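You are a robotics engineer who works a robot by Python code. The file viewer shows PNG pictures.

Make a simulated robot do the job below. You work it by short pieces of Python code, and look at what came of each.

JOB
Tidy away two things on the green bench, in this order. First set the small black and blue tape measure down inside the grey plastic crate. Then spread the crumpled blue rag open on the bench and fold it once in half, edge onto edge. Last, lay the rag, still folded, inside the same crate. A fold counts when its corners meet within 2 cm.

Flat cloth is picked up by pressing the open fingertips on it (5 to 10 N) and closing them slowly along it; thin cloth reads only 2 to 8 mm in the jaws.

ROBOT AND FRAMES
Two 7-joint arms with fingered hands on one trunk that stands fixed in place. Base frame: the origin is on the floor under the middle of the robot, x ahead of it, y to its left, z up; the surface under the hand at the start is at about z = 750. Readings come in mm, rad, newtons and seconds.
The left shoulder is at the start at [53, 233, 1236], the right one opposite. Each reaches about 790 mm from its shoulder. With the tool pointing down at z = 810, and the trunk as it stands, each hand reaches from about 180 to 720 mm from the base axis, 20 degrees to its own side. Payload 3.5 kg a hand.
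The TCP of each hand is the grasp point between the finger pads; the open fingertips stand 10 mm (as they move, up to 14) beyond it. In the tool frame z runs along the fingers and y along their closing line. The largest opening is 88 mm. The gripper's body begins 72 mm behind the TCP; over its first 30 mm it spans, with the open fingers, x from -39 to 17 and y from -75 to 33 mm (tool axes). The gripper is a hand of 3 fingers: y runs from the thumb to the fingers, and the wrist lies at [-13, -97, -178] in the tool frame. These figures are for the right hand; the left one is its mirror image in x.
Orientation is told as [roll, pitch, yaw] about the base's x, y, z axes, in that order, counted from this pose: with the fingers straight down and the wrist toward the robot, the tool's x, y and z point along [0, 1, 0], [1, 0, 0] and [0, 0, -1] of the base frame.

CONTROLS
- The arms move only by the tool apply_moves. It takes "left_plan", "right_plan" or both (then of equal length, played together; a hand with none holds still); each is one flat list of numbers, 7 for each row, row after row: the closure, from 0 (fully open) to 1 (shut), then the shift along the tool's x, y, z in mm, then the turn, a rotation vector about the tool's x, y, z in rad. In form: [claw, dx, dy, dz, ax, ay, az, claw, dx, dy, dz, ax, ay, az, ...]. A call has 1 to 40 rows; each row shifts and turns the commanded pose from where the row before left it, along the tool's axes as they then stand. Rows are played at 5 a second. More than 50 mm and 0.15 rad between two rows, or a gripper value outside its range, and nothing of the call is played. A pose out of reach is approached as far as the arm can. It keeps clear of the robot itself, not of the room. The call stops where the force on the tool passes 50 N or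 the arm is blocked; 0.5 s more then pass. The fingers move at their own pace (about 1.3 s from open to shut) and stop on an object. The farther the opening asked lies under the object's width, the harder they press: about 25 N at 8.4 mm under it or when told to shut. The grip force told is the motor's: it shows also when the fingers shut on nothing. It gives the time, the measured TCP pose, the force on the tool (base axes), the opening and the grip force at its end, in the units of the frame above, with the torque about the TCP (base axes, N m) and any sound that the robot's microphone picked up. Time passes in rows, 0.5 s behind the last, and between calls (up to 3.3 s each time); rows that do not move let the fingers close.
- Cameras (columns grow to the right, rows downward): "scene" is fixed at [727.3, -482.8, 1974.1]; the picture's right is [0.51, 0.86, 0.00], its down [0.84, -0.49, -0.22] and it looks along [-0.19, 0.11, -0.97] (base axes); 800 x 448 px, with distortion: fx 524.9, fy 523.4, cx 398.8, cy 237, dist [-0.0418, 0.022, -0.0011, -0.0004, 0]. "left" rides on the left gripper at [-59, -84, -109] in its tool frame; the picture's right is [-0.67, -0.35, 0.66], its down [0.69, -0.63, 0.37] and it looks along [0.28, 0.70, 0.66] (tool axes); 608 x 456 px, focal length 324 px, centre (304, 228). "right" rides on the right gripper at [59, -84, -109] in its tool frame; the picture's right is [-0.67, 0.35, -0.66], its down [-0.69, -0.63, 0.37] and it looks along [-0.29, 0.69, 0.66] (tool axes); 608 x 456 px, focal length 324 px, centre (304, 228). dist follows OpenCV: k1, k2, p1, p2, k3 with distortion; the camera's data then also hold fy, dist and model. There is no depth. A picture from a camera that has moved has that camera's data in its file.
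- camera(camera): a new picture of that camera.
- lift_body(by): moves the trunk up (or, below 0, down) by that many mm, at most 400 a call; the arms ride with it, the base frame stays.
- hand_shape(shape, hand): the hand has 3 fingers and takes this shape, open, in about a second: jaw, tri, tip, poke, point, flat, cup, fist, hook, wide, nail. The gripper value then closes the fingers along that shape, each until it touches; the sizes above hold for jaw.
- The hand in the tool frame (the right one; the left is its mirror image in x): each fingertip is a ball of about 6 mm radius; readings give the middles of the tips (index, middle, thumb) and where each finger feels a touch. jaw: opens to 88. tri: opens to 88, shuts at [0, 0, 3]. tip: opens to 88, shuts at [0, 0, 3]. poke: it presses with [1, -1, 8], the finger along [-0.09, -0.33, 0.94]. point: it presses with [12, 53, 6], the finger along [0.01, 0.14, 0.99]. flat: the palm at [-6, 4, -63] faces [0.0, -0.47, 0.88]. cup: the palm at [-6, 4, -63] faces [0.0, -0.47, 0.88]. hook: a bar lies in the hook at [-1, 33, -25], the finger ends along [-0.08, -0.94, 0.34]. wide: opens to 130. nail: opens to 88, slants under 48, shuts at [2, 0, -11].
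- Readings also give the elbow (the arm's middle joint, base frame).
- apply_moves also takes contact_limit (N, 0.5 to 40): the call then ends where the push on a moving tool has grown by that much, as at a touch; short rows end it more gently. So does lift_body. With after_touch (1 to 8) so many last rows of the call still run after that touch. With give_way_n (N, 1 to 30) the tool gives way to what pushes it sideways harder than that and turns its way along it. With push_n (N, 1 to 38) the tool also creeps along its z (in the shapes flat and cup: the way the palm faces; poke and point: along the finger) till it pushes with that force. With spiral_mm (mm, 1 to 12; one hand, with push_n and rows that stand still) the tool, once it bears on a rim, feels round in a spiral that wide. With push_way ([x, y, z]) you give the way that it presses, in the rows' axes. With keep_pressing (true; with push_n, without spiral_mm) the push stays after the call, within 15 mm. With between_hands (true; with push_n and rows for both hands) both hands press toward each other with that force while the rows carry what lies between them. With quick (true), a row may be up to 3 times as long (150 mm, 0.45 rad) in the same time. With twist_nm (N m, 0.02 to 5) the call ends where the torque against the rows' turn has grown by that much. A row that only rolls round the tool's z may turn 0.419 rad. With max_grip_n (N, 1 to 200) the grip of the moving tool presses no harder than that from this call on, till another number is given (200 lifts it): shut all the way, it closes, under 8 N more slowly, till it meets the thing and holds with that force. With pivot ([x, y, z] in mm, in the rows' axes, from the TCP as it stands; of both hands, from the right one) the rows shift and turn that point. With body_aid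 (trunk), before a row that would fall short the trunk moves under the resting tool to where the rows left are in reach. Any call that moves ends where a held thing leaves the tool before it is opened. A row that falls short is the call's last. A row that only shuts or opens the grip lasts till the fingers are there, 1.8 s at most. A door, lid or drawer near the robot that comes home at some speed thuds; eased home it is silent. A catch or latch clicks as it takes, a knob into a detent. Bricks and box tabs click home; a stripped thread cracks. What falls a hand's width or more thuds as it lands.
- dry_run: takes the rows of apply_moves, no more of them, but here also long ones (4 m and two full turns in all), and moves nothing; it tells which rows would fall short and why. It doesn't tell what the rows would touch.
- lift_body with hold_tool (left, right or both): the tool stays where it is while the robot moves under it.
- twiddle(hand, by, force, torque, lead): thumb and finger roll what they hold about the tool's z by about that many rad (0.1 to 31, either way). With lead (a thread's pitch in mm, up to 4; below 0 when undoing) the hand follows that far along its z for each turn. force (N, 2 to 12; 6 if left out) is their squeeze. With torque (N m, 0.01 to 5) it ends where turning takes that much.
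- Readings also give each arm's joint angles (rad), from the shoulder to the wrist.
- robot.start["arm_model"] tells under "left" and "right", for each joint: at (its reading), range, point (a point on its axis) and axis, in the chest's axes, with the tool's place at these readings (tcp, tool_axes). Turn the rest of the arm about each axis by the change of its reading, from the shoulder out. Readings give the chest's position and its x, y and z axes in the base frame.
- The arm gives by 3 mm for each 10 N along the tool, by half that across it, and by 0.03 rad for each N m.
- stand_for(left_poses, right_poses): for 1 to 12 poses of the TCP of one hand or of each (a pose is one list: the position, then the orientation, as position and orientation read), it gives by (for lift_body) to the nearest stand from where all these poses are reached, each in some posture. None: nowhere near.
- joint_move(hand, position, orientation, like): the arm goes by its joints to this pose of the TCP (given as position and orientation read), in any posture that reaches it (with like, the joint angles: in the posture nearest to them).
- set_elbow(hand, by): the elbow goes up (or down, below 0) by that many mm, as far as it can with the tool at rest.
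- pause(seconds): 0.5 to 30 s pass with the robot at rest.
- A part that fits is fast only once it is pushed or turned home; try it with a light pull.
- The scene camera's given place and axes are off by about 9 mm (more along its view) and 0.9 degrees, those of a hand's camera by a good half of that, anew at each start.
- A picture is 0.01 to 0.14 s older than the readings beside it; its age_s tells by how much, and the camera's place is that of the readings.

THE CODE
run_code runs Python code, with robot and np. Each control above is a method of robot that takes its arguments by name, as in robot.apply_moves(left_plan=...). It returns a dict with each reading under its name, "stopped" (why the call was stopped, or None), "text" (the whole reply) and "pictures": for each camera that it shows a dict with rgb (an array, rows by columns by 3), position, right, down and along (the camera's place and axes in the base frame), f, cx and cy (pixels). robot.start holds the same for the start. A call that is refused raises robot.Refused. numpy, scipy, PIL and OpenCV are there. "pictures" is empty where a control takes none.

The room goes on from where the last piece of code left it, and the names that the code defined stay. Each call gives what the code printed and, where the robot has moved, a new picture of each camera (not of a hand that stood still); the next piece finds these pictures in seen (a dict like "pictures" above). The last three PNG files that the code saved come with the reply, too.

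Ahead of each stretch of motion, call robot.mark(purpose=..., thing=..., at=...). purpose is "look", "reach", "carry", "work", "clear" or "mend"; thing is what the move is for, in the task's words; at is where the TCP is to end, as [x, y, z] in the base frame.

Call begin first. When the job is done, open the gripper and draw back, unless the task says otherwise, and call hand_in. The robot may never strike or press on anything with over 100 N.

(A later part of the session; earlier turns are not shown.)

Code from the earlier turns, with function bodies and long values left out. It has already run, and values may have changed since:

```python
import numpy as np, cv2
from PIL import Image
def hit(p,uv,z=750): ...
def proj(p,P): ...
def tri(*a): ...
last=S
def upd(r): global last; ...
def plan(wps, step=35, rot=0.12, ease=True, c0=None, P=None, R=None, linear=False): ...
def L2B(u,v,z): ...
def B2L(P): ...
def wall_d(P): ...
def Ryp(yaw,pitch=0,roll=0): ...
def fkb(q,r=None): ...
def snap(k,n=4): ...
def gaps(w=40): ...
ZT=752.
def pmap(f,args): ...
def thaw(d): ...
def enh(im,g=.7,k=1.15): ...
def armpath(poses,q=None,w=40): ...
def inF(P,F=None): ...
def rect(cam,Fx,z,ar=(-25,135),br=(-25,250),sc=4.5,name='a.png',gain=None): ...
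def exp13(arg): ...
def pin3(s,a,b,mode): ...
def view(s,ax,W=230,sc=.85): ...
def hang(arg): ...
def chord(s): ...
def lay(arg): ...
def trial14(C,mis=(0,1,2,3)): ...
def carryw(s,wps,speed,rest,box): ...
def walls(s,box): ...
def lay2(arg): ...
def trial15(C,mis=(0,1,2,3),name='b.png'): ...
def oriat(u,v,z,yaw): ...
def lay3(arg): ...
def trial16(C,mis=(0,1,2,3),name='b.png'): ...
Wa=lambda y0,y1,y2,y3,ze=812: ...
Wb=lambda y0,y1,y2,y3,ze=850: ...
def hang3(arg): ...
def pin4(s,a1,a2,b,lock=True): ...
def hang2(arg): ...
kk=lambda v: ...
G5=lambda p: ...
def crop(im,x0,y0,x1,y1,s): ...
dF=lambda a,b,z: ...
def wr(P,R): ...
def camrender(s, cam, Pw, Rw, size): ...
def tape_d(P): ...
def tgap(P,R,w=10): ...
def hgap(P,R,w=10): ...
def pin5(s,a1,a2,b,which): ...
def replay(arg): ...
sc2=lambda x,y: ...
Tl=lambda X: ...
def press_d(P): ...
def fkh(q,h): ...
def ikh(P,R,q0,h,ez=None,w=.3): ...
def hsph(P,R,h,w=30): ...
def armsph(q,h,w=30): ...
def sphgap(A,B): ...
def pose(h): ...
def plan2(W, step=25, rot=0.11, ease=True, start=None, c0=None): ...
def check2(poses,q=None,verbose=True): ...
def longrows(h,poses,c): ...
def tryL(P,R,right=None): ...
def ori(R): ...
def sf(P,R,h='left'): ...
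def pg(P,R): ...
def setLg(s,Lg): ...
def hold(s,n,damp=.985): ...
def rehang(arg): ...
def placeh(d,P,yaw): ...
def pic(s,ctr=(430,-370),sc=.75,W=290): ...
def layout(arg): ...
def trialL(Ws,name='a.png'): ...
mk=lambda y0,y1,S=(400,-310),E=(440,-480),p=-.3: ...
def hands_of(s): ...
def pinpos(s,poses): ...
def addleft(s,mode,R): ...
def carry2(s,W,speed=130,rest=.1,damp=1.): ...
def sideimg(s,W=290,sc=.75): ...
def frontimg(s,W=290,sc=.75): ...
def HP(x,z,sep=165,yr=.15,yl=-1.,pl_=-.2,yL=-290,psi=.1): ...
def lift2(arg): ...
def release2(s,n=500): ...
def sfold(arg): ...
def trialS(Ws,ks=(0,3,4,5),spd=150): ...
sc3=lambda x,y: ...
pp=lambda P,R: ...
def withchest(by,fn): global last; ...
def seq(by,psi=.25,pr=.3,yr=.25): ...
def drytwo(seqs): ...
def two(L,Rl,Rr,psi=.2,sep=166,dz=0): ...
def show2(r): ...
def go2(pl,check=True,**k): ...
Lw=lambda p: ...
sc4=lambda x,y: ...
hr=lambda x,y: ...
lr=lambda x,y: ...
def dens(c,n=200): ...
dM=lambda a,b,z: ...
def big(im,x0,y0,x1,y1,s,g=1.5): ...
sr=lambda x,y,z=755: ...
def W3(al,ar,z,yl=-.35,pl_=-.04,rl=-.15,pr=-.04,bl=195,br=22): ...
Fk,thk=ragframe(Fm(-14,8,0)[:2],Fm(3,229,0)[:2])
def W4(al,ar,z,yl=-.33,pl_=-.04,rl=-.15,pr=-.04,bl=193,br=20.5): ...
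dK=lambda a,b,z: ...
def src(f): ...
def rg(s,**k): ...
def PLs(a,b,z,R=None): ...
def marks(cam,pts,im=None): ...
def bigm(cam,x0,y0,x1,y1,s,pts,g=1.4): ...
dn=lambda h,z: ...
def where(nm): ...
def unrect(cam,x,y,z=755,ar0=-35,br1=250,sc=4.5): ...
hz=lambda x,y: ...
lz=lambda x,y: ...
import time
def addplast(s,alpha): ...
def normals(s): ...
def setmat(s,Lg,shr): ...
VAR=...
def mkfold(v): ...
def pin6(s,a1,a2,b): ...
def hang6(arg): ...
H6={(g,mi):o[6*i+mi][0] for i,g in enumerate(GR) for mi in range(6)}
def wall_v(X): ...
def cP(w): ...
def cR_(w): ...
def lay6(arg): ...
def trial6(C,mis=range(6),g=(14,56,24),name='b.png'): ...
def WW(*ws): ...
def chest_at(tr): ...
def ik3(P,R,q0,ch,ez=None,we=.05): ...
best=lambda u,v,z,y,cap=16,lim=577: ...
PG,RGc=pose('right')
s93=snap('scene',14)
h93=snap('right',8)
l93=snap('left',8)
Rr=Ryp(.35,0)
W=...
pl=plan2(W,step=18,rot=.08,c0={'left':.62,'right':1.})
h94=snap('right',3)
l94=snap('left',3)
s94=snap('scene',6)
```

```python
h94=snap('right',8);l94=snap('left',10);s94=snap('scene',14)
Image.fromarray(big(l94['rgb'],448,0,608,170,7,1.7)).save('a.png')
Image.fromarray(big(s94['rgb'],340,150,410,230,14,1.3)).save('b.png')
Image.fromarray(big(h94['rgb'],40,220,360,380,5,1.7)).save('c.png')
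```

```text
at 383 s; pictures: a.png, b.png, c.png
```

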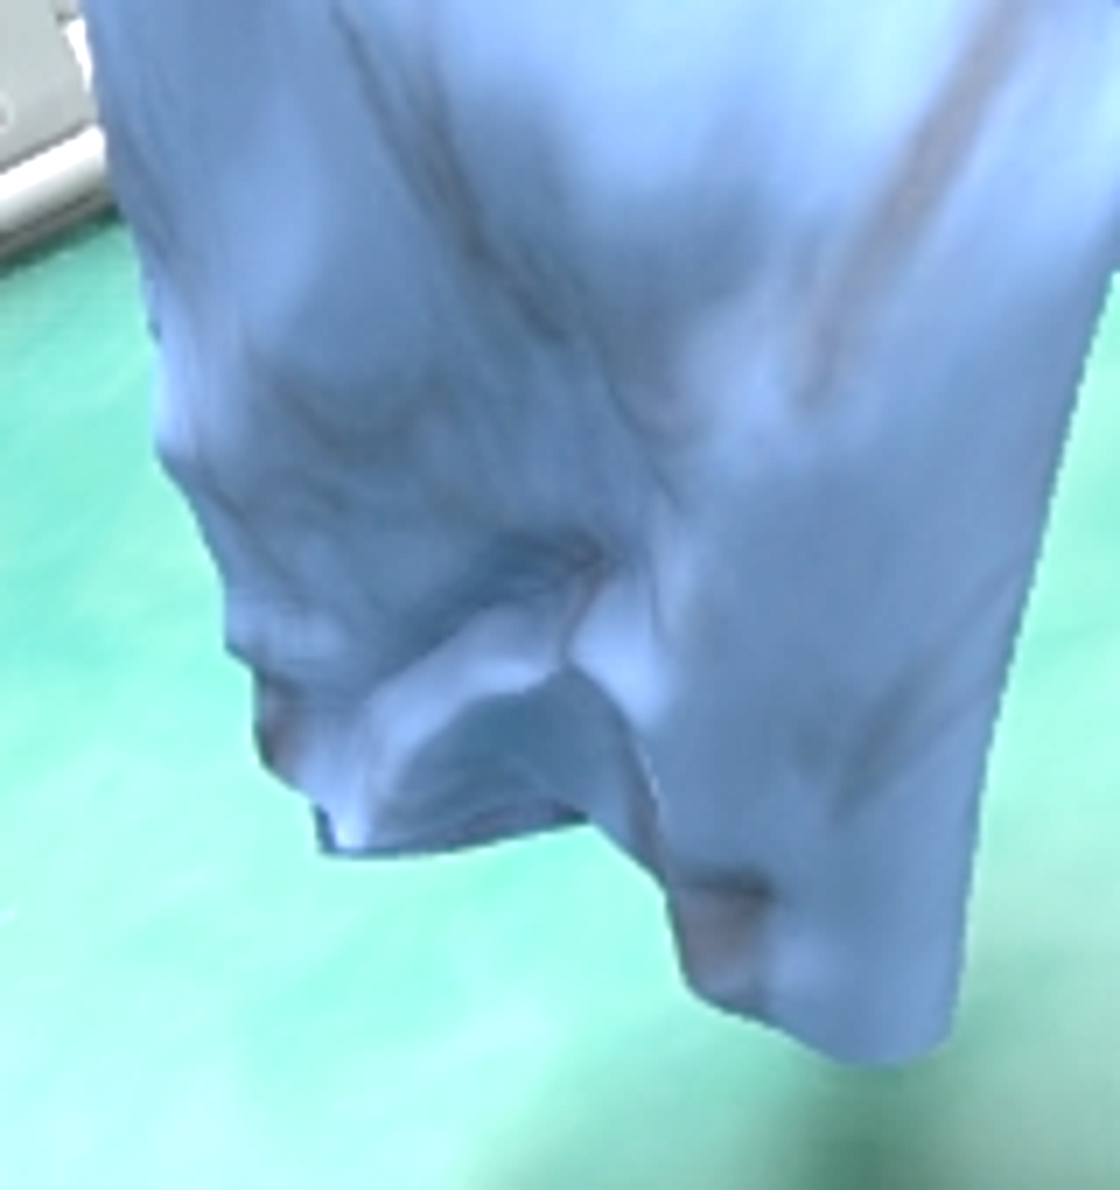

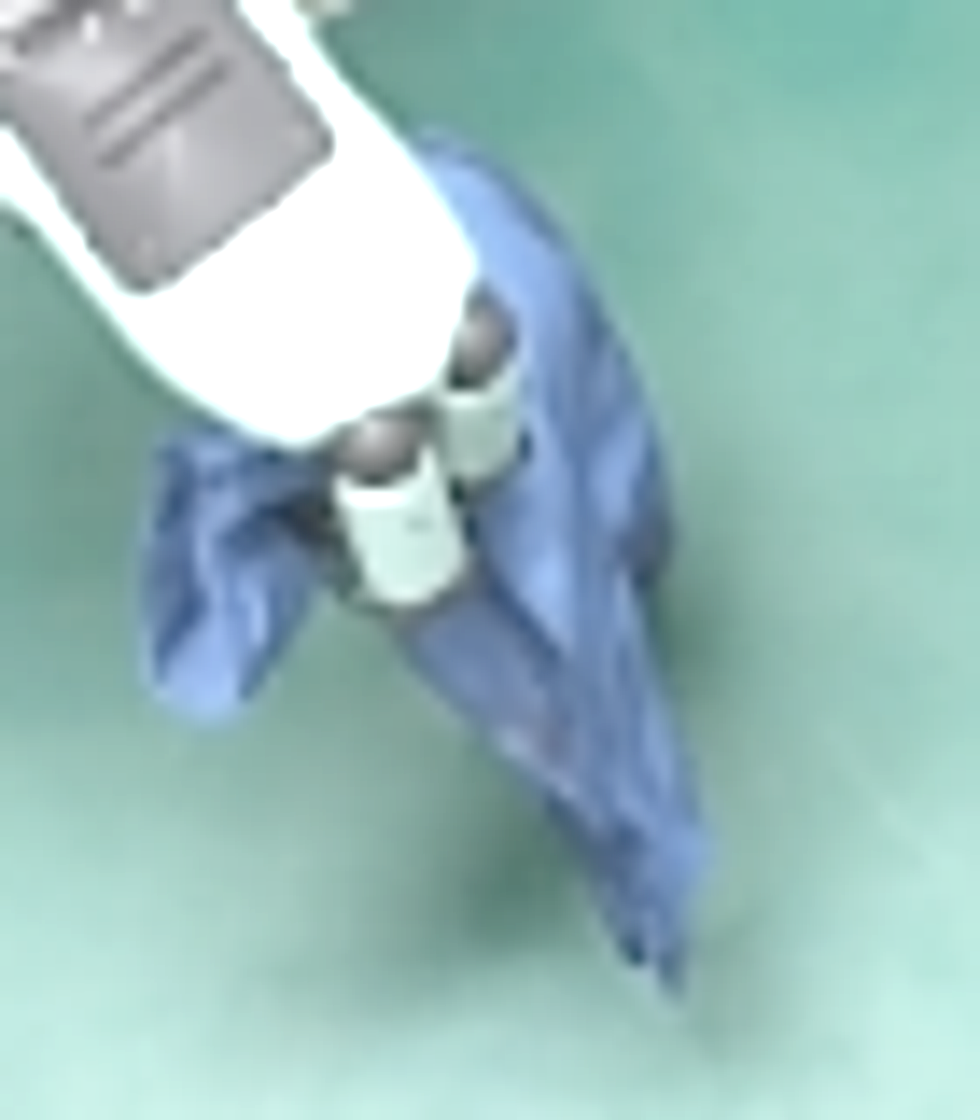

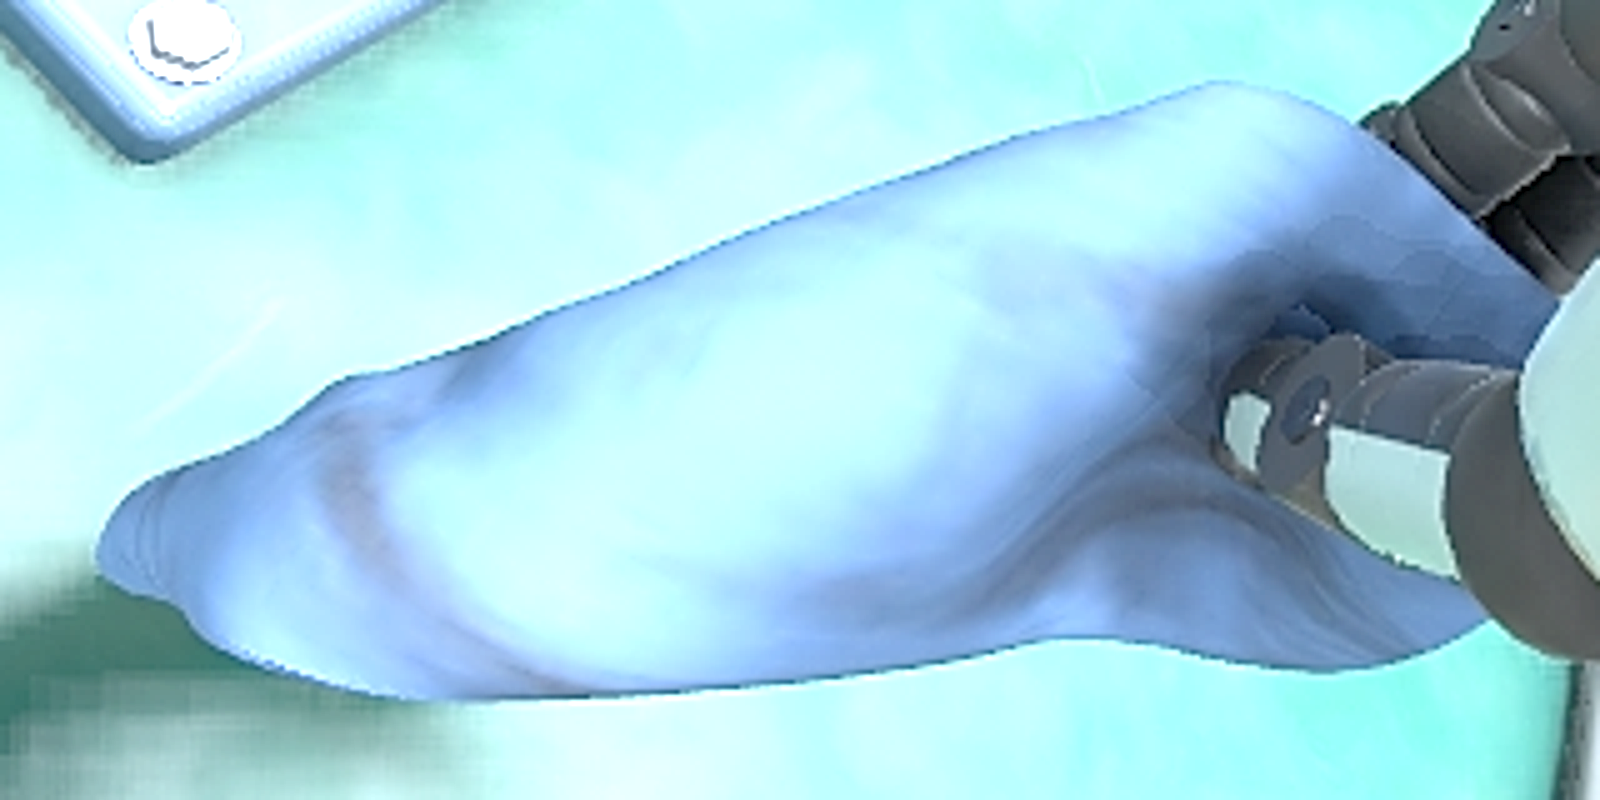

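```python
PH,RH_=pose('right');Rz=Ryp(.155,0);Tl=lambda X:np.round(Rz.T@(X-PH),0).astype(int).tolist()
sz=lambda x,y:(340+x/14-.5,150+y/14-.5);lz=lambda x,y:(448+x/7-.5,y/7-.5);hz=lambda x,y:(40+x/5-.5,220+y/5-.5)
for pl_ in ((262,762),(325,853),(228,645),(160,455)):
    for ps in ((677,998),(635,960),(712,860)):
        X,e=tri((s94,sz(*ps)),(l94,lz(*pl_)));print(pl_,ps,Tl(X),e)
for pl_ in ((900,1062),(950,1035),(690,985)):
    for ph in ((97,550),(130,492),(160,598)):
        X,e=tri((h94,hz(*ph)),(l94,lz(*pl_)));print(pl_,ph,Tl(X),e,((proj(s94,X)[0]-[339.5,149.5])*14).round())
for mi in range(6):
    s=thaw(H6[((14,56,24),mi)]);X=((s.x+[0,0,ZT]-s.P)@s.R).reshape(s.N,s.N,3).round().astype(int);print(mi,'C',X[0,-1],'D',X[-1,-1],'cr',X[s.N//2,-1],'cr0',X[s.N//2,0],'A',X[-1,0],'B',X[0,0])
```

```text
(262, 762) (677, 998) [8, 59, 164] [1.7, 1.7]
(262, 762) (635, 960) [9, 54, 161] [5.8, 5.8]
(262, 762) (712, 860) [25, 49, 147] [2.6, 2.6]
(325, 853) (677, 998) [11, 55, 183] [1.7, 1.7]
(325, 853) (635, 960) [12, 50, 179] [5.9, 5.9]
(325, 853) (712, 860) [28, 45, 164] [2.6, 2.6]
(228, 645) (677, 998) [4, 61, 145] [0.7, 0.7]
(228, 645) (635, 960) [4, 56, 142] [3.4, 3.4]
(228, 645) (712, 860) [20, 51, 129] [0.3, 0.3]
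(160, 455) (677, 998) [-2, 64, 115] [3.8, 3.8]
(160, 455) (635, 960) [-2, 60, 112] [0.2, 0.2]
(160, 455) (712, 860) [14, 55, 101] [2.6, 2.6]
(900, 1062) (97, 550) [63, -19, 184] [0.9, 0.9] [644. 477.]
(900, 1062) (130, 492) [66, -16, 179] [4.8, 4.8] [668. 469.]
(900, 1062) (160, 598) [52, -16, 199] [0.8, 0.8] [605. 561.]
(950, 1035) (97, 550) [63, -23, 179] [3.0, 3.0] [631. 452.]
(950, 1035) (130, 492) [66, -20, 173] [6.8, 6.8] [654. 443.]
(950, 1035) (160, 598) [52, -20, 193] [3.0, 3.0] [592. 533.]
(690, 985) (97, 550) [63, -12, 164] [10.2, 10.2] [671. 467.]
(690, 985) (130, 492) [65, -9, 162] [6.4, 6.4] [693. 469.]
(690, 985) (160, 598) [53, -9, 177] [10.9, 10.9] [635. 546.]
0 C [ 28  64 170] D [ 30  60 165] cr [ 39 -35 183] cr0 [-40   5  45] A [-27  19  10] B [-25  13  18]
1 C [ 25  62 171] D [ 28  63 164] cr [ 40 -42 184] cr0 [-41   6  44] A [-27  18  11] B [-26  13  17]
2 C [ 20  60 169] D [ 22  53 165] cr [ 39 -40 177] cr0 [-40  11  34] A [-25  27  13] B [-26  18  22]
3 C [-14  57 181] D [ -2  47 180] cr [ 32 -35 198] cr0 [-33  21  49] A [-19  25   6] B [-20  16  16]
4 C [ 26  62 171] D [ 29  65 163] cr [ 41 -43 184] cr0 [-41   4  45] A [-27  19  10] B [-25  12  19]
5 C [ 28  59 172] D [ 24  61 168] cr [ 32 -39 186] cr0 [-38  11  44] A [-26  23   8] B [-23  15  20]
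at 383 s; pictures: none, as the robot has not moved
```

```python
def desc(s):
    X=((s.x+[0,0,ZT]-s.P)@s.R).reshape(s.N,s.N,3).round().astype(int);return dict(C=X[0,-1].tolist(),D=X[-1,-1].tolist(),cr=X[s.N//2,-1].tolist(),cr0=X[s.N//2,0].tolist(),zmax=int(X[...,2].max()),ymin=int(X[...,1].min()))
def fit6(arg):
    mi,Lg,al,amp,tw=arg;s=thaw(H6[((14,56,24),mi)]);setmat(s,Lg,VAR[mi]['shr']);s.__dict__.pop('fp',None)
    # twist the hanging part about the vertical, then freeze a share of that shape as rest shape
    c=s.P-[0,0,ZT];d=s.x-c;f=np.clip((-d[:,2]-30)/150,0,1);ax=np.array([12.,25.]);e=d[:,:2]-ax;an=tw*f
    x_old=s.x.copy();s.x=np.c_[c[:2]+ax+np.c_[e[:,0]*np.cos(an)-e[:,1]*np.sin(an),e[:,0]*np.sin(an)+e[:,1]*np.cos(an)],s.x[:,2]]
    addplast(s,al);N=s.N;nb=(N-2)*N;uv=s.uv[s.ci];k=(np.arange(len(s.ci))>=nb)
    w_=np.clip((uv[:,0]-135)/70,0,1)*np.clip((uv[:,1]-110)/30,0,1)*k;s.rk=s.rk+amp*w_*np.cos(2*np.pi*uv[:,1]/(3.5*s.h))
    hold(s,700,.985);return (s,desc(s))
FA=[(3,14,.6,9,0),(3,15,.75,10,-.25),(1,15,.7,10,-.6),(5,15,.6,10,-.6),(2,14,.6,11,-.6),(0,15,.8,12,-.7)]
t=time.time();FO=pmap(fit6,FA);print(time.time()-t)
for a,x in zip(FA,FO): print(a,x[1])
Image.fromarray(np.vstack([np.hstack([camrender(thaw(x[0]),l94,PH,RH_,(456,608))[0:200,400:608] for x in FO]+[enh(l94['rgb'])[0:200,400:608]]),np.hstack([camrender(thaw(x[0]),h94,PH,RH_,(456,608))[200:400,30:390:1][:, ::1][:,:360][:,::1][:,:360].astype('u1')[:,np.linspace(0,359,208).astype(int)] for x in FO]+[enh(h94['rgb'])[200:400,30:390][:,np.linspace(0,359,208).astype(int)]])])).save('a.png')
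```

```text
14.25326418876648
(3, 14, 0.6, 9, 0) {'C': [-20, 50, 182], 'D': [-5, 44, 179], 'cr': [34, -35, 198], 'cr0': [-32, 22, 49], 'zmax': 199, 'ymin': -58}
(3, 15, 0.75, 10, -0.25) {'C': [-22, 49, 182], 'D': [-6, 43, 179], 'cr': [35, -34, 198], 'cr0': [-32, 22, 49], 'zmax': 199, 'ymin': -58}
(1, 15, 0.7, 10, -0.6) {'C': [26, 61, 171], 'D': [31, 57, 166], 'cr': [44, -38, 183], 'cr0': [-40, 6, 45], 'zmax': 184, 'ymin': -62}
(5, 15, 0.6, 10, -0.6) {'C': [28, 57, 173], 'D': [24, 59, 168], 'cr': [35, -37, 186], 'cr0': [-37, 12, 45], 'zmax': 187, 'ymin': -62}
(2, 14, 0.6, 11, -0.6) {'C': [21, 58, 169], 'D': [19, 47, 166], 'cr': [43, -37, 177], 'cr0': [-40, 12, 34], 'zmax': 177, 'ymin': -58}
(0, 15, 0.8, 12, -0.7) {'C': [29, 64, 170], 'D': [33, 55, 166], 'cr': [42, -33, 183], 'cr0': [-40, 5, 45], 'zmax': 184, 'ymin': -63}
at 383 s; pictures: a.png
```

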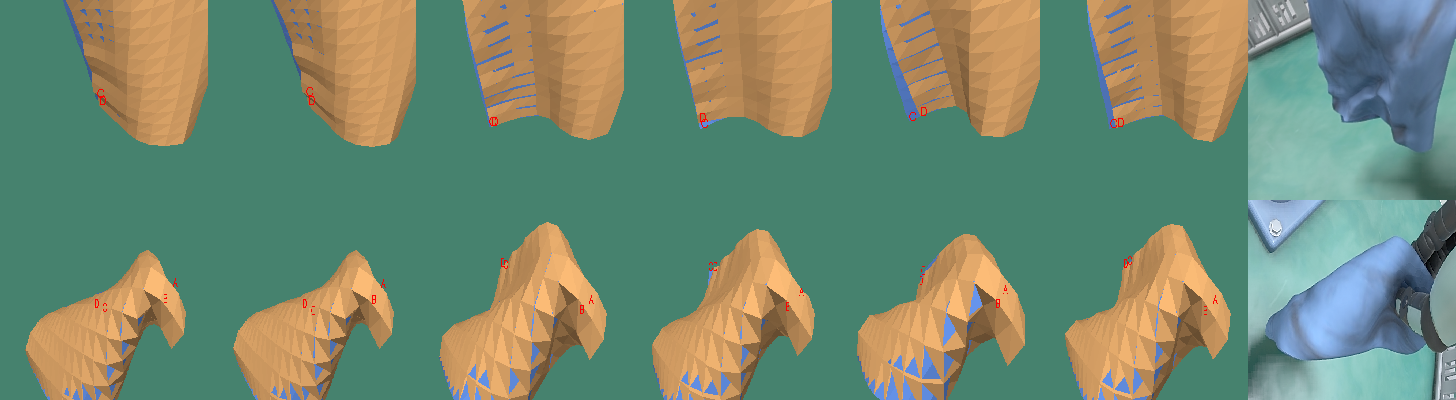

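```python
wp=[((470,-425,1095),Ryp(-.15,-.2),1.),(L2B(105,-115,1143),Ryp(-.5,-.4),1.),(L2B(135,-10,1146),Ryp(-.72,-.5),1.),(L2B(155,55,1135),Ryp(-.85,-.62),1.),(L2B(180,62,1075),Ryp(-.85,-.55),1.)]
pl=plan(wp,step=22,rot=.07);print(len(pl)//7,gaps(10))
ap,q_=armpath(plan.poses);print([x[:3] for x in ap],ap[-1],q_.round(2))
print(robot.dry_run(right_plan=pl)['text'][:500])
# rag bottom against the rim
bot=np.array([[11,57,186],[8,60,164],[60,-20,190],[35,20,190],[45,-35,110]])
o=[]
for P,R in plan.poses:
    yaw=np.arctan2(R[1,1],R[0,1]);X=P+bot@Ryp(yaw,0).T;o.append(round(min(min(wall_d(x),press_d(x)) for x in X)))
print(o)
```

```text
26 [124, 130, 137, 146, 151, 145, 140, 136, 134, 134, 137, 142, 150, 161, 174, 188, 205, 212, 212, 211, 211, 211, 204, 189, 167, 156]
[(np.float64(0.0), 193, 371), (np.float64(0.0), 193, 376), (np.float64(0.0), 192, 380), (np.float64(0.0), 192, 383), (np.float64(0.0), 193, 383), (np.float64(0.0), 193, 383), (np.float64(0.0), 193, 379), (np.float64(0.0), 193, 375), (np.float64(0.0), 193, 369), (np.float64(0.0), 194, 361), (np.float64(0.0), 195, 353), (np.float64(0.0), 197, 343), (np.float64(0.0), 200, 333), (np.float64(0.0), 205, 323), (np.float64(0.0), 210, 313), (np.float64(0.0), 218, 303), (np.float64(0.0), 226, 293), (np.float64(0.0), 236, 284), (np.float64(0.0), 243, 275), (np.float64(0.0), 249, 265), (np.float64(0.0), 253, 255), (np.float64(0.0), 250, 246), (np.float64(0.0), 242, 242), (np.float64(0.0), 236, 234), (np.float64(0.0), 232, 220), (np.float64(0.0), 230, 212)] (np.float64(0.0), 230, 212, [318, -455, 1091]) [ 1.6  1.3 -0.9  0.6  0.9 -1.   0.9]
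every row is in reach
right fingertips at the last pose, as now bent (base frame): [[702.0, -697.0, 1079.0], [691.0, -704.0, 1077.0], [691.0, -690.0, 1073.0]]
[92, 102, 115, 131, 144, 142, 143, 148, 156, 139, 120, 101, 82, 65, 50, 41, 40, 38, 37, 37, 33, 35, 33, 29, 31, 32]
at 383 s; pictures: scene
```

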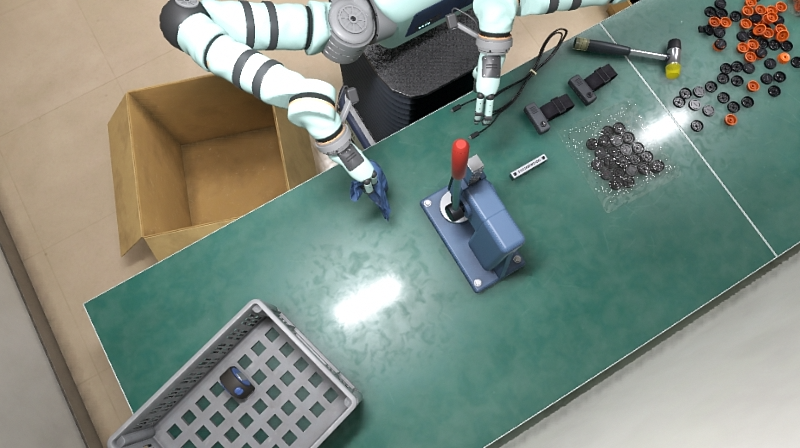

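```python
robot.mark(purpose='carry',thing='blue rag',at=[float(x) for x in L2B(72,72,840)])
r=go2(dict(right_plan=pl))
print(last['right_fingertips'],B2L(pose('right')[0]),last['trunk travel left (down, up)'])
h95=snap('right',6);s95=snap('scene',12)
Image.fromarray(enh(h95['rgb'])).resize((1216,912),Image.BICUBIC).save('a.png')
Image.fromarray(big(s95['rgb'],200,290,380,448,6,1.15)).save('b.png')
```

```text
t 388.8 stopped None
  left P [387.9, -83.3, 1024.8] o [-0.033, -0.099, -0.503] F [0.4, -0.1, -0.2] w 62.8 g 0.0 elbow [378.2, 265.4, 1199.6] q [2.26, 0.7, -1.2, 2.16, 1.86, -1.71, 2.09]
  right P [693.0, -695.1, 1077.4] o [-0.01, -0.551, -0.848] F [-0.6, 0.0, -0.3] w 4.6 g 14.3 elbow [312.1, -461.8, 1091.8] q [1.62, 1.32, -0.81, 0.67, 0.92, -1.05, 0.97]
[[4.9, 6.4, 3.3], [-9.0, 5.4, 3.1], [-0.1, -4.6, 1.6]] [ 177.9   65.7 1077.4] [-126.0, 328.0]
at 390 s; pictures: scene, right, a.png, b.png
```

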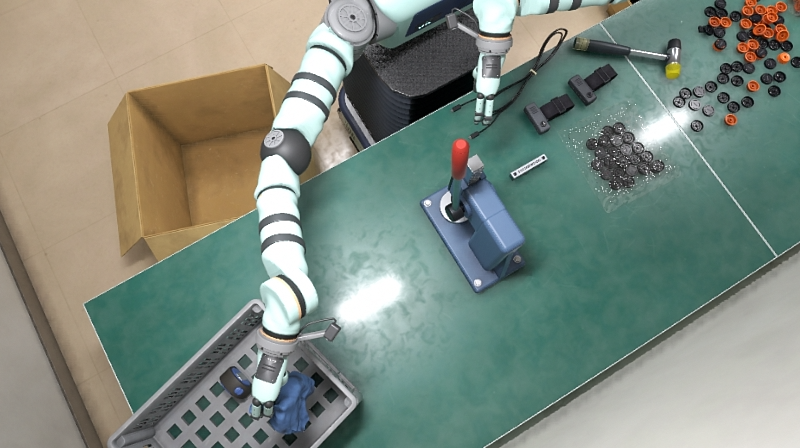

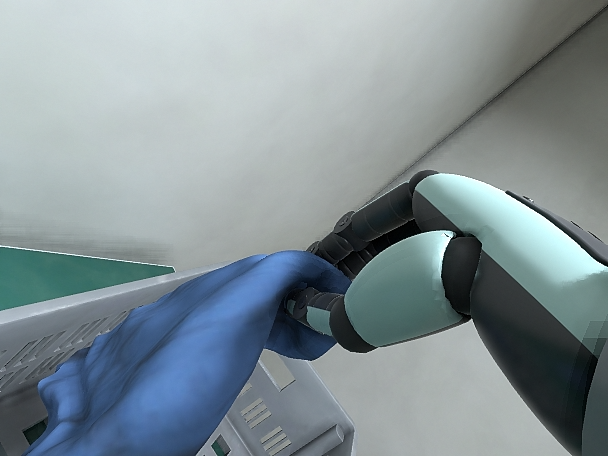

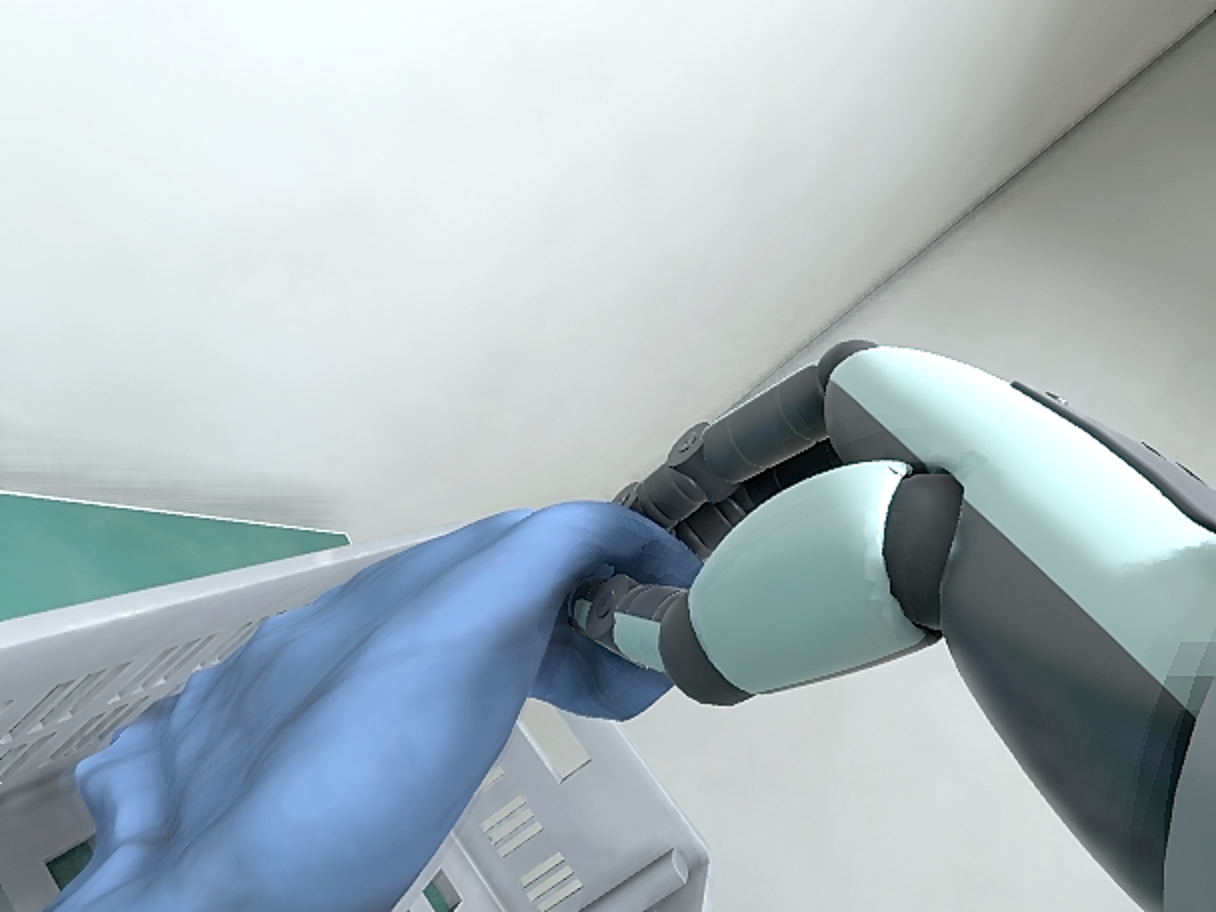

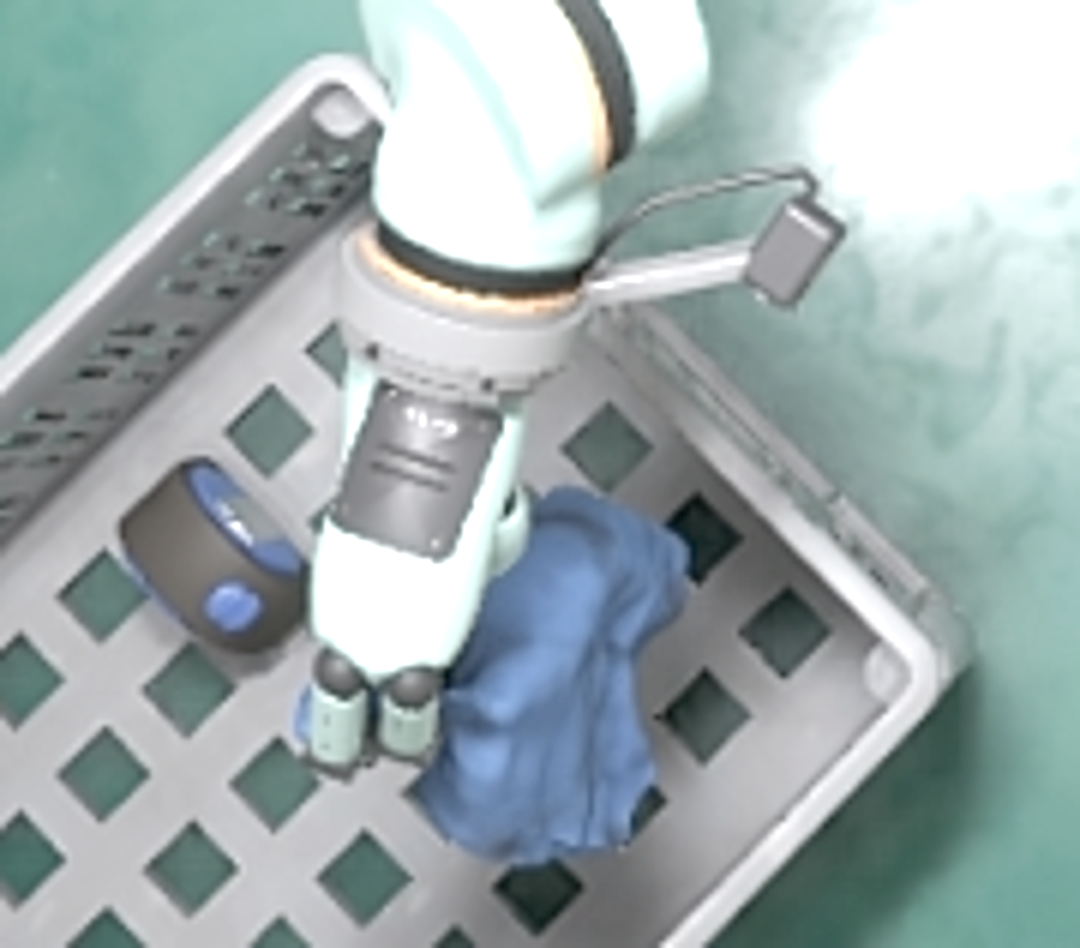

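```python
sz=lambda x,y:(200+x/6-.5,290+y/6-.5);PT=pose('right')[0]
for nm,p in (('crease end',(685,550)),('cr2',(680,605)),('mid',(642,655)),('ridge',(657,778)),('D',(628,845))):
    print(nm,[B2L(hit(s95,sz(*p),z)).round().tolist() for z in (885,900,915)])
for p,ph in (((657,778),(38,385)),((628,845),(57,371)),((628,845),(75,351)),((642,655),(46,424))):
    X,e=tri((s95,sz(*p)),(h95,ph));print(p,ph,B2L(X).round(),e)
Image.fromarray(big(s95['rgb'],255,360,335,448,12,1.3)).save('b.png')
Image.fromarray(big(h95['rgb'],10,300,170,456,6,1.8)).save('a.png')
```

```text
crease end [[185.0, 13.0, 885.0], [186.0, 11.0, 900.0], [187.0, 9.0, 915.0]]
cr2 [[197.0, 26.0, 885.0], [198.0, 24.0, 900.0], [199.0, 22.0, 915.0]]
mid [[199.0, 46.0, 885.0], [200.0, 44.0, 900.0], [201.0, 42.0, 915.0]]
ridge [[231.0, 70.0, 885.0], [232.0, 68.0, 900.0], [232.0, 65.0, 915.0]]
D [[239.0, 92.0, 885.0], [240.0, 89.0, 900.0], [240.0, 86.0, 915.0]]
(657, 778) (38, 385) [231.  65. 915.] [0.8, 0.8]
(628, 845) (57, 371) [239.  90. 899.] [1.1, 1.1]
(628, 845) (75, 351) [239.  84. 927.] [1.6, 1.6]
(642, 655) (46, 424) [203.  36. 951.] [0.0, 0.0]
at 390 s; pictures: b.png, a.png
```

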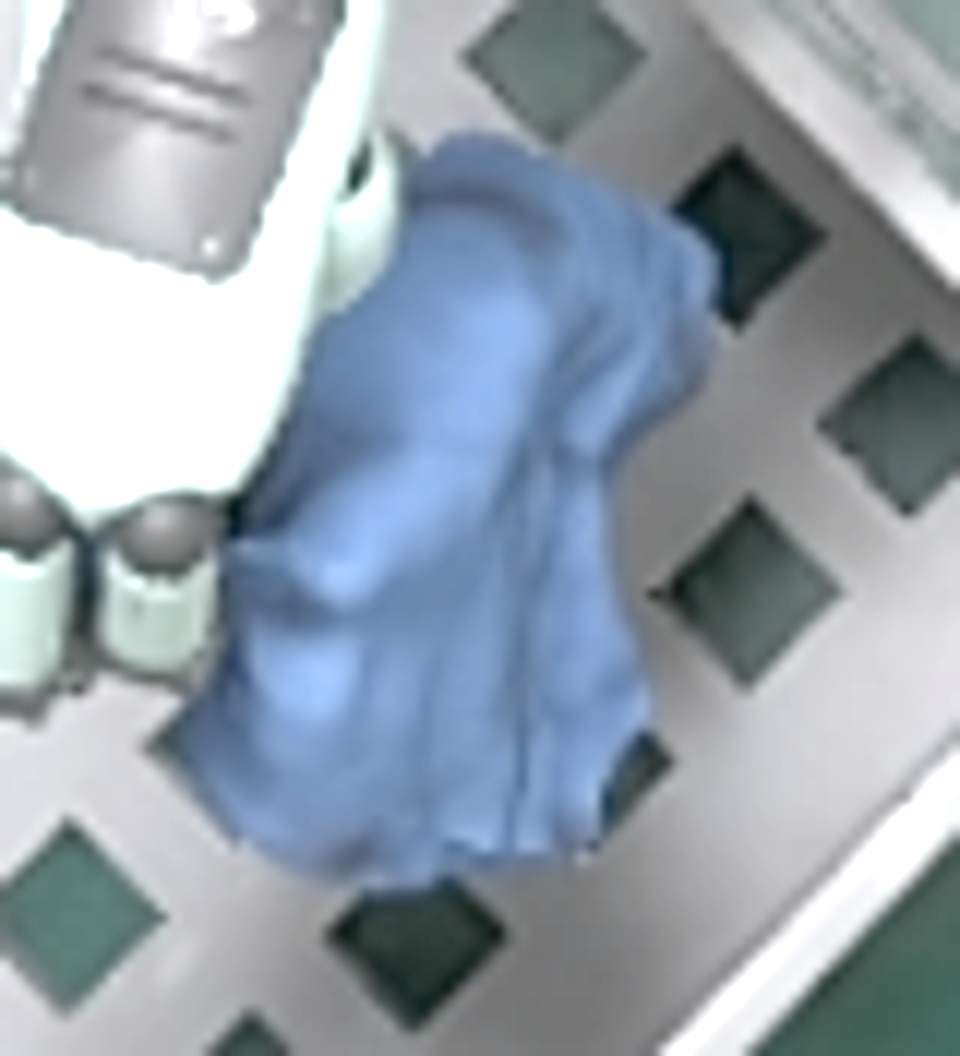

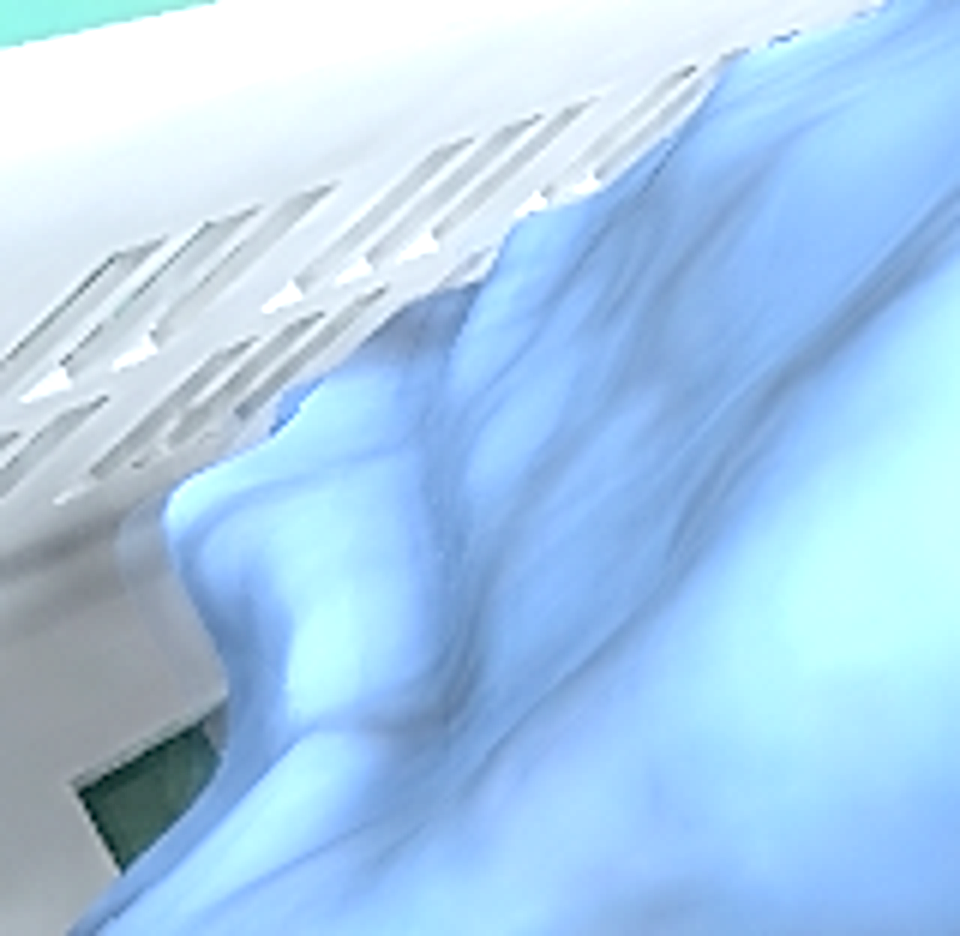

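```python
robot.mark(purpose='carry',thing='blue rag',at=[float(x) for x in PT-[0,0,70]])
r=robot.lift_body(by=-70,hold_tool='left');upd(r);show2(r);print(r['text'][-500:]);print(B2L(pose('right')[0]))
sh=fkb(np.array(last['right_joint angles']))[2][1];print(sh)
```

```text
t 390.6 stopped None
  left P [388.2, -83.2, 1025.0] o [-0.033, -0.101, -0.503] F [0.0, -1.0, 0.0] w 62.8 g 0.1 elbow [379.9, 261.3, 1198.2] q [2.27, 0.7, -1.18, 2.15, 1.88, -1.73, 2.09]
  right P [694.2, -692.7, 1075.8] o [-0.008, -0.551, -0.848] F [-0.2, -0.8, 0.0] w 4.6 g 14.1 elbow [309.4, -462.1, 1091.4] q [1.62, 1.33, -0.8, 0.68, 0.92, -1.06, 0.97]
.008, -0.551, -0.848]
right_ft_force: [-0.2, -0.8, 0.0]
right_moment: [-0.01, 0.04, 0.01]
right_width: 4.6
right_grasp_force: 14.1
right_shape: wide
right_fingertips: [[4.9, 6.4, 3.3], [-9.0, 5.4, 3.1], [-0.1, -4.6, 1.6]]
right_joint angles: [1.625, 1.326, -0.805, 0.677, 0.922, -1.059, 0.969]
right_elbow: [309.4, -462.1, 1091.4]
trunk travel left (down, up): [-125.0, 330.0]
chest position: [59.4, -0.6, 1037.3]
chest axes: [[0.9581, 0.0005, -0.2865], [0.0, 1.0, 0.0018], [0.2865, -0.0017, 0.9581]]
[ 179.7   63.7 1075.8]
[ 120.3 -232.8 1041.1]
at 391 s; pictures: scene
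```

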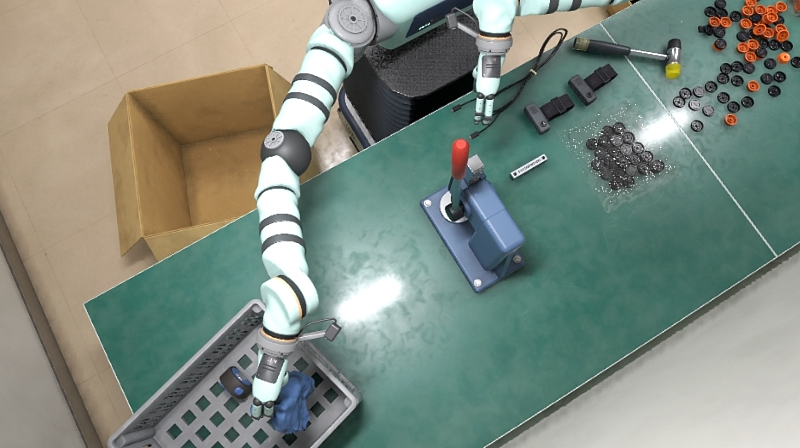

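```python
print(last['text'][:700]);print([ (k,last[k]) for k in last if k not in ('text','pictures') and not k.startswith(('left_','right_'))])
```

```text
time: 390.6
left_position: [388.2, -83.2, 1025.0]
left_orientation: [-0.033, -0.101, -0.503]
left_ft_force: [0.0, -1.0, 0.0]
left_moment: [0.02, 0.01, 0.04]
left_width: 62.8
left_grasp_force: 0.1
left_shape: jaw
left_fingertips: [[-6.5, 37.0, 2.8], [10.6, 36.0, 3.0], [-0.5, -37.1, 3.4]]
left_joint angles: [2.269, 0.702, -1.182, 2.154, 1.878, -1.728, 2.089]
left_elbow: [379.9, 261.3, 1198.2]
left hand out of reach, approached as far as the arm can: row 1
right_position: [694.2, -692.7, 1075.8]
right_orientation: [-0.008, -0.551, -0.848]
right_ft_force: [-0.2, -0.8, 0.0]
right_moment: [-0.01, 0.04, 0.01]
right_width: 4.6
right_grasp_force: 14.1
right_shape: wide
right_fingertips: [[4.9, 6.4, 3
[('stopped', None), ('time', 390.6), ('left hand out of reach, approached as far as the arm can', 'row 1'), ('trunk travel left (down, up)', [-125.0, 330.0]), ('chest position', [59.4, -0.6, 1037.3]), ('chest axes', [[0.9581, 0.0005, -0.2865], [0.0, 1.0, 0.0018], [0.2865, -0.0017, 0.9581]])]
at 391 s; pictures: none, as the robot has not moved
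```

```python
for w in [(195,62,1050,-1.2,-.55,.2),(190,62,1055,-1.25,-.55,.2),(185,62,1060,-1.3,-.55,.2),(195,62,1050,-1.3,-.55,.3)]: print(w,round(wr(L2B(*w[:3]),Ryp(*w[3:]))))
W=[dict(left=((400,10,1035),Ryp(-.35,-.1,0),.15),right=(L2B(185,63,1066),Ryp(-1.05,-.55,.1),1.)),
   dict(left=((460,140,1050),Ryp(-.1,-.15,0),0.),right=(L2B(190,62,1055),Ryp(-1.25,-.55,.22),1.))]
pl=plan2(W,step=24,rot=.05,c0={'left':.3,'right':1.});o,q=check2(plan2.poses)
t_=robot.dry_run(**pl)['text'];print(t_[:400])
```

```text
(195, 62, 1050, -1.2, -0.55, 0.2) 582
(190, 62, 1055, -1.25, -0.55, 0.2) 583
(185, 62, 1060, -1.3, -0.55, 0.2) 584
(195, 62, 1050, -1.3, -0.55, 0.3) 579
ik,Lpress,Robst,LR [(0, 73, 148, 166), (0, 91, 145, 180), (0, 109, 143, 196), (0, 128, 140, 212), (0, 148, 138, 229), (0, 168, 136, 247), (0, 188, 134, 266), (0, 209, 133, 286), (0, 230, 131, 306), (0, 247, 129, 327), (0, 250, 129, 338)] 
 elbows {'left': [293.0, 446.0, 1177.0], 'right': [344.0, -432.0, 1081.0]} {'left': [2.15, 1.39, -1.17, 2.35, 1.97, -1.79, 1.96], 'right': [1.66, 1.19, -0.85, 0.54, 0.71, -1.15, 1.44]}
left hand would fall short: row 1, 2, 3, 4, 5, 6 (row 1: the arm would meet the robot's body; short by 11.0 mm and 0.017 rad; another posture of the arm reaches the last pose; with body_aid the robot looks for a place from which the rows are in reach)
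left fingertips at the last pose, as now bent (base frame): [[495.0, 130.0, 1053.0], [495.0, 146.0, 1053.0], [423.0, 143.0, 1042.0]]
right fingertip
at 391 s; pictures: scene
```

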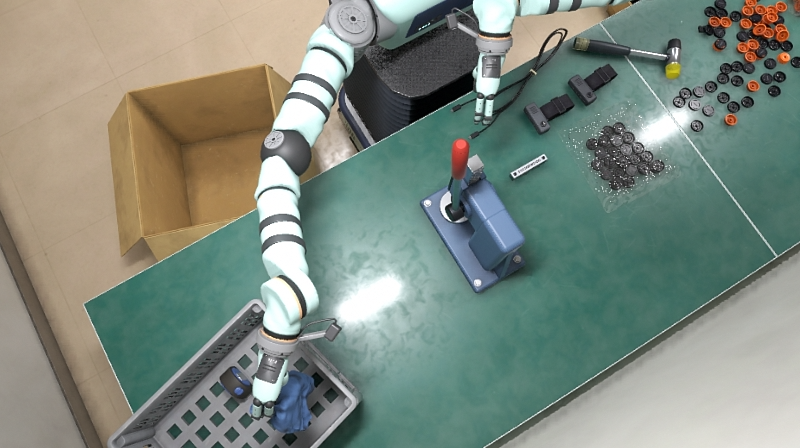

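```python
for L1,L2 in [(((440,-20,1025),Ryp(-.42,-.06,0)),((520,110,1030),Ryp(-.2,-.08,0))),(((445,-25,1015),Ryp(-.45,0,0)),((530,100,1020),Ryp(-.3,0,0)))]:
    W=[dict(left=L1+(.15,),right=(L2B(184,63,1068),Ryp(-1.02,-.56,.1),1.)),dict(left=L2+(0.,),right=(L2B(190,62,1055),Ryp(-1.25,-.57,.25),1.))]
    pl=plan2(W,step=22,rot=.05,c0={'left':.3,'right':1.});o,q=check2(plan2.poses)
    t_=robot.dry_run(**pl)['text'];print(t_[:300])
    if 'every row is in reach' in t_: break
```

```text
ik,Lpress,Robst,LR [(0, 66, 148, 168), (0, 70, 146, 186), (0, 77, 144, 204), (0, 89, 142, 222), (0, 105, 140, 240), (0, 122, 138, 258), (0, 140, 136, 276), (0, 159, 134, 294), (0, 178, 133, 313), (0, 189, 131, 331), (0, 200, 129, 350), (0, 206, 129, 359)] 
 elbows {'left': [339.0, 417.0, 1149.0], 'right': [335.0, -443.0, 1075.0]} {'left': [2.01, 1.21, -1.14, 2.1, 1.87, -1.71, 1.72], 'right': [1.61, 1.23, -0.83, 0.62, 0.7, -1.14, 1.49]}
every row is in reach
left fingertips at the last pose, as now bent (base frame): [[554.0, 97.0, 1031.0], [556.0, 113.0, 1031.0], [483.0, 117.0, 1025.0]]
right fingertips at the last pose, as now bent (base frame): [[709.0, -694.0, 1057.0], [698.0, -699.0, 1053.0], [702.0, -685.0, 1051.0]]
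at 391 s; pictures: scene
```

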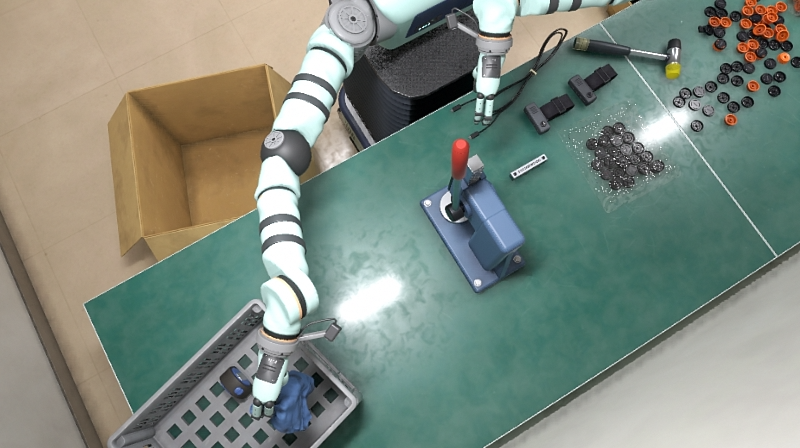

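```python
robot.mark(purpose='carry',thing='blue rag',at=[float(x) for x in L2B(190,62,985)])
r=go2(pl)
r=robot.lift_body(by=-70);upd(r);show2(r);print([ (k,last[k]) for k in last if k not in ('text','pictures') and not k.startswith(('left_','right_'))]);print(B2L(pose('right')[0]))
sh=fkb(np.array(last['right_joint angles']))[2][1];print(sh)
h96=snap('right',6);s96=snap('scene',12)
Image.fromarray(enh(h96['rgb'])).resize((1216,912),Image.BICUBIC).save('a.png')
Image.fromarray(big(s96['rgb'],200,290,380,448,6,1.15)).save('b.png')
```

```text
t 394.8 stopped None
  left P [518.7, 109.7, 1030.1] o [0.008, -0.079, -0.196] F [0.8, 0.1, -0.1] w 83.7 g 0.1 elbow [333.8, 415.6, 1153.8] q [2.01, 1.22, -1.14, 2.11, 1.88, -1.73, 1.73]
  right P [702.8, -688.2, 1053.7] o [0.257, -0.569, -1.251] F [0.1, -0.2, -0.8] w 4.6 g 13.7 elbow [328.1, -449.0, 1074.4] q [1.58, 1.25, -0.81, 0.68, 0.7, -1.17, 1.51]
t 396.3 stopped None
  left P [519.0, 109.2, 962.3] o [0.003, -0.084, -0.198] F [-0.3, -1.0, -0.4] w 83.7 g 0.0 elbow [352.2, 418.8, 1082.4] q [2.28, 1.31, -1.17, 2.21, 2.01, -1.79, 1.82]
  right P [701.1, -689.3, 988.0] o [0.257, -0.571, -1.253] F [0.2, 0.2, -0.1] w 4.6 g 14.0 elbow [355.3, -460.1, 927.0] q [1.42, 1.19, 0.0, 0.96, 0.42, -1.43, 1.3]
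[('stopped', None), ('time', 396.3), ('trunk travel left (down, up)', [-55.0, 400.0]), ('chest position', [98.4, -1.8, 952.6]), ('chest axes', [[0.9111, 0.0003, -0.4121], [0.0001, 1.0, 0.001], [0.4121, -0.0009, 0.9111]])]
[187.3  62.3 988. ]
[ 157.5 -235.1  944.9]
at 400 s; pictures: scene, right, left, a.png, b.png
```

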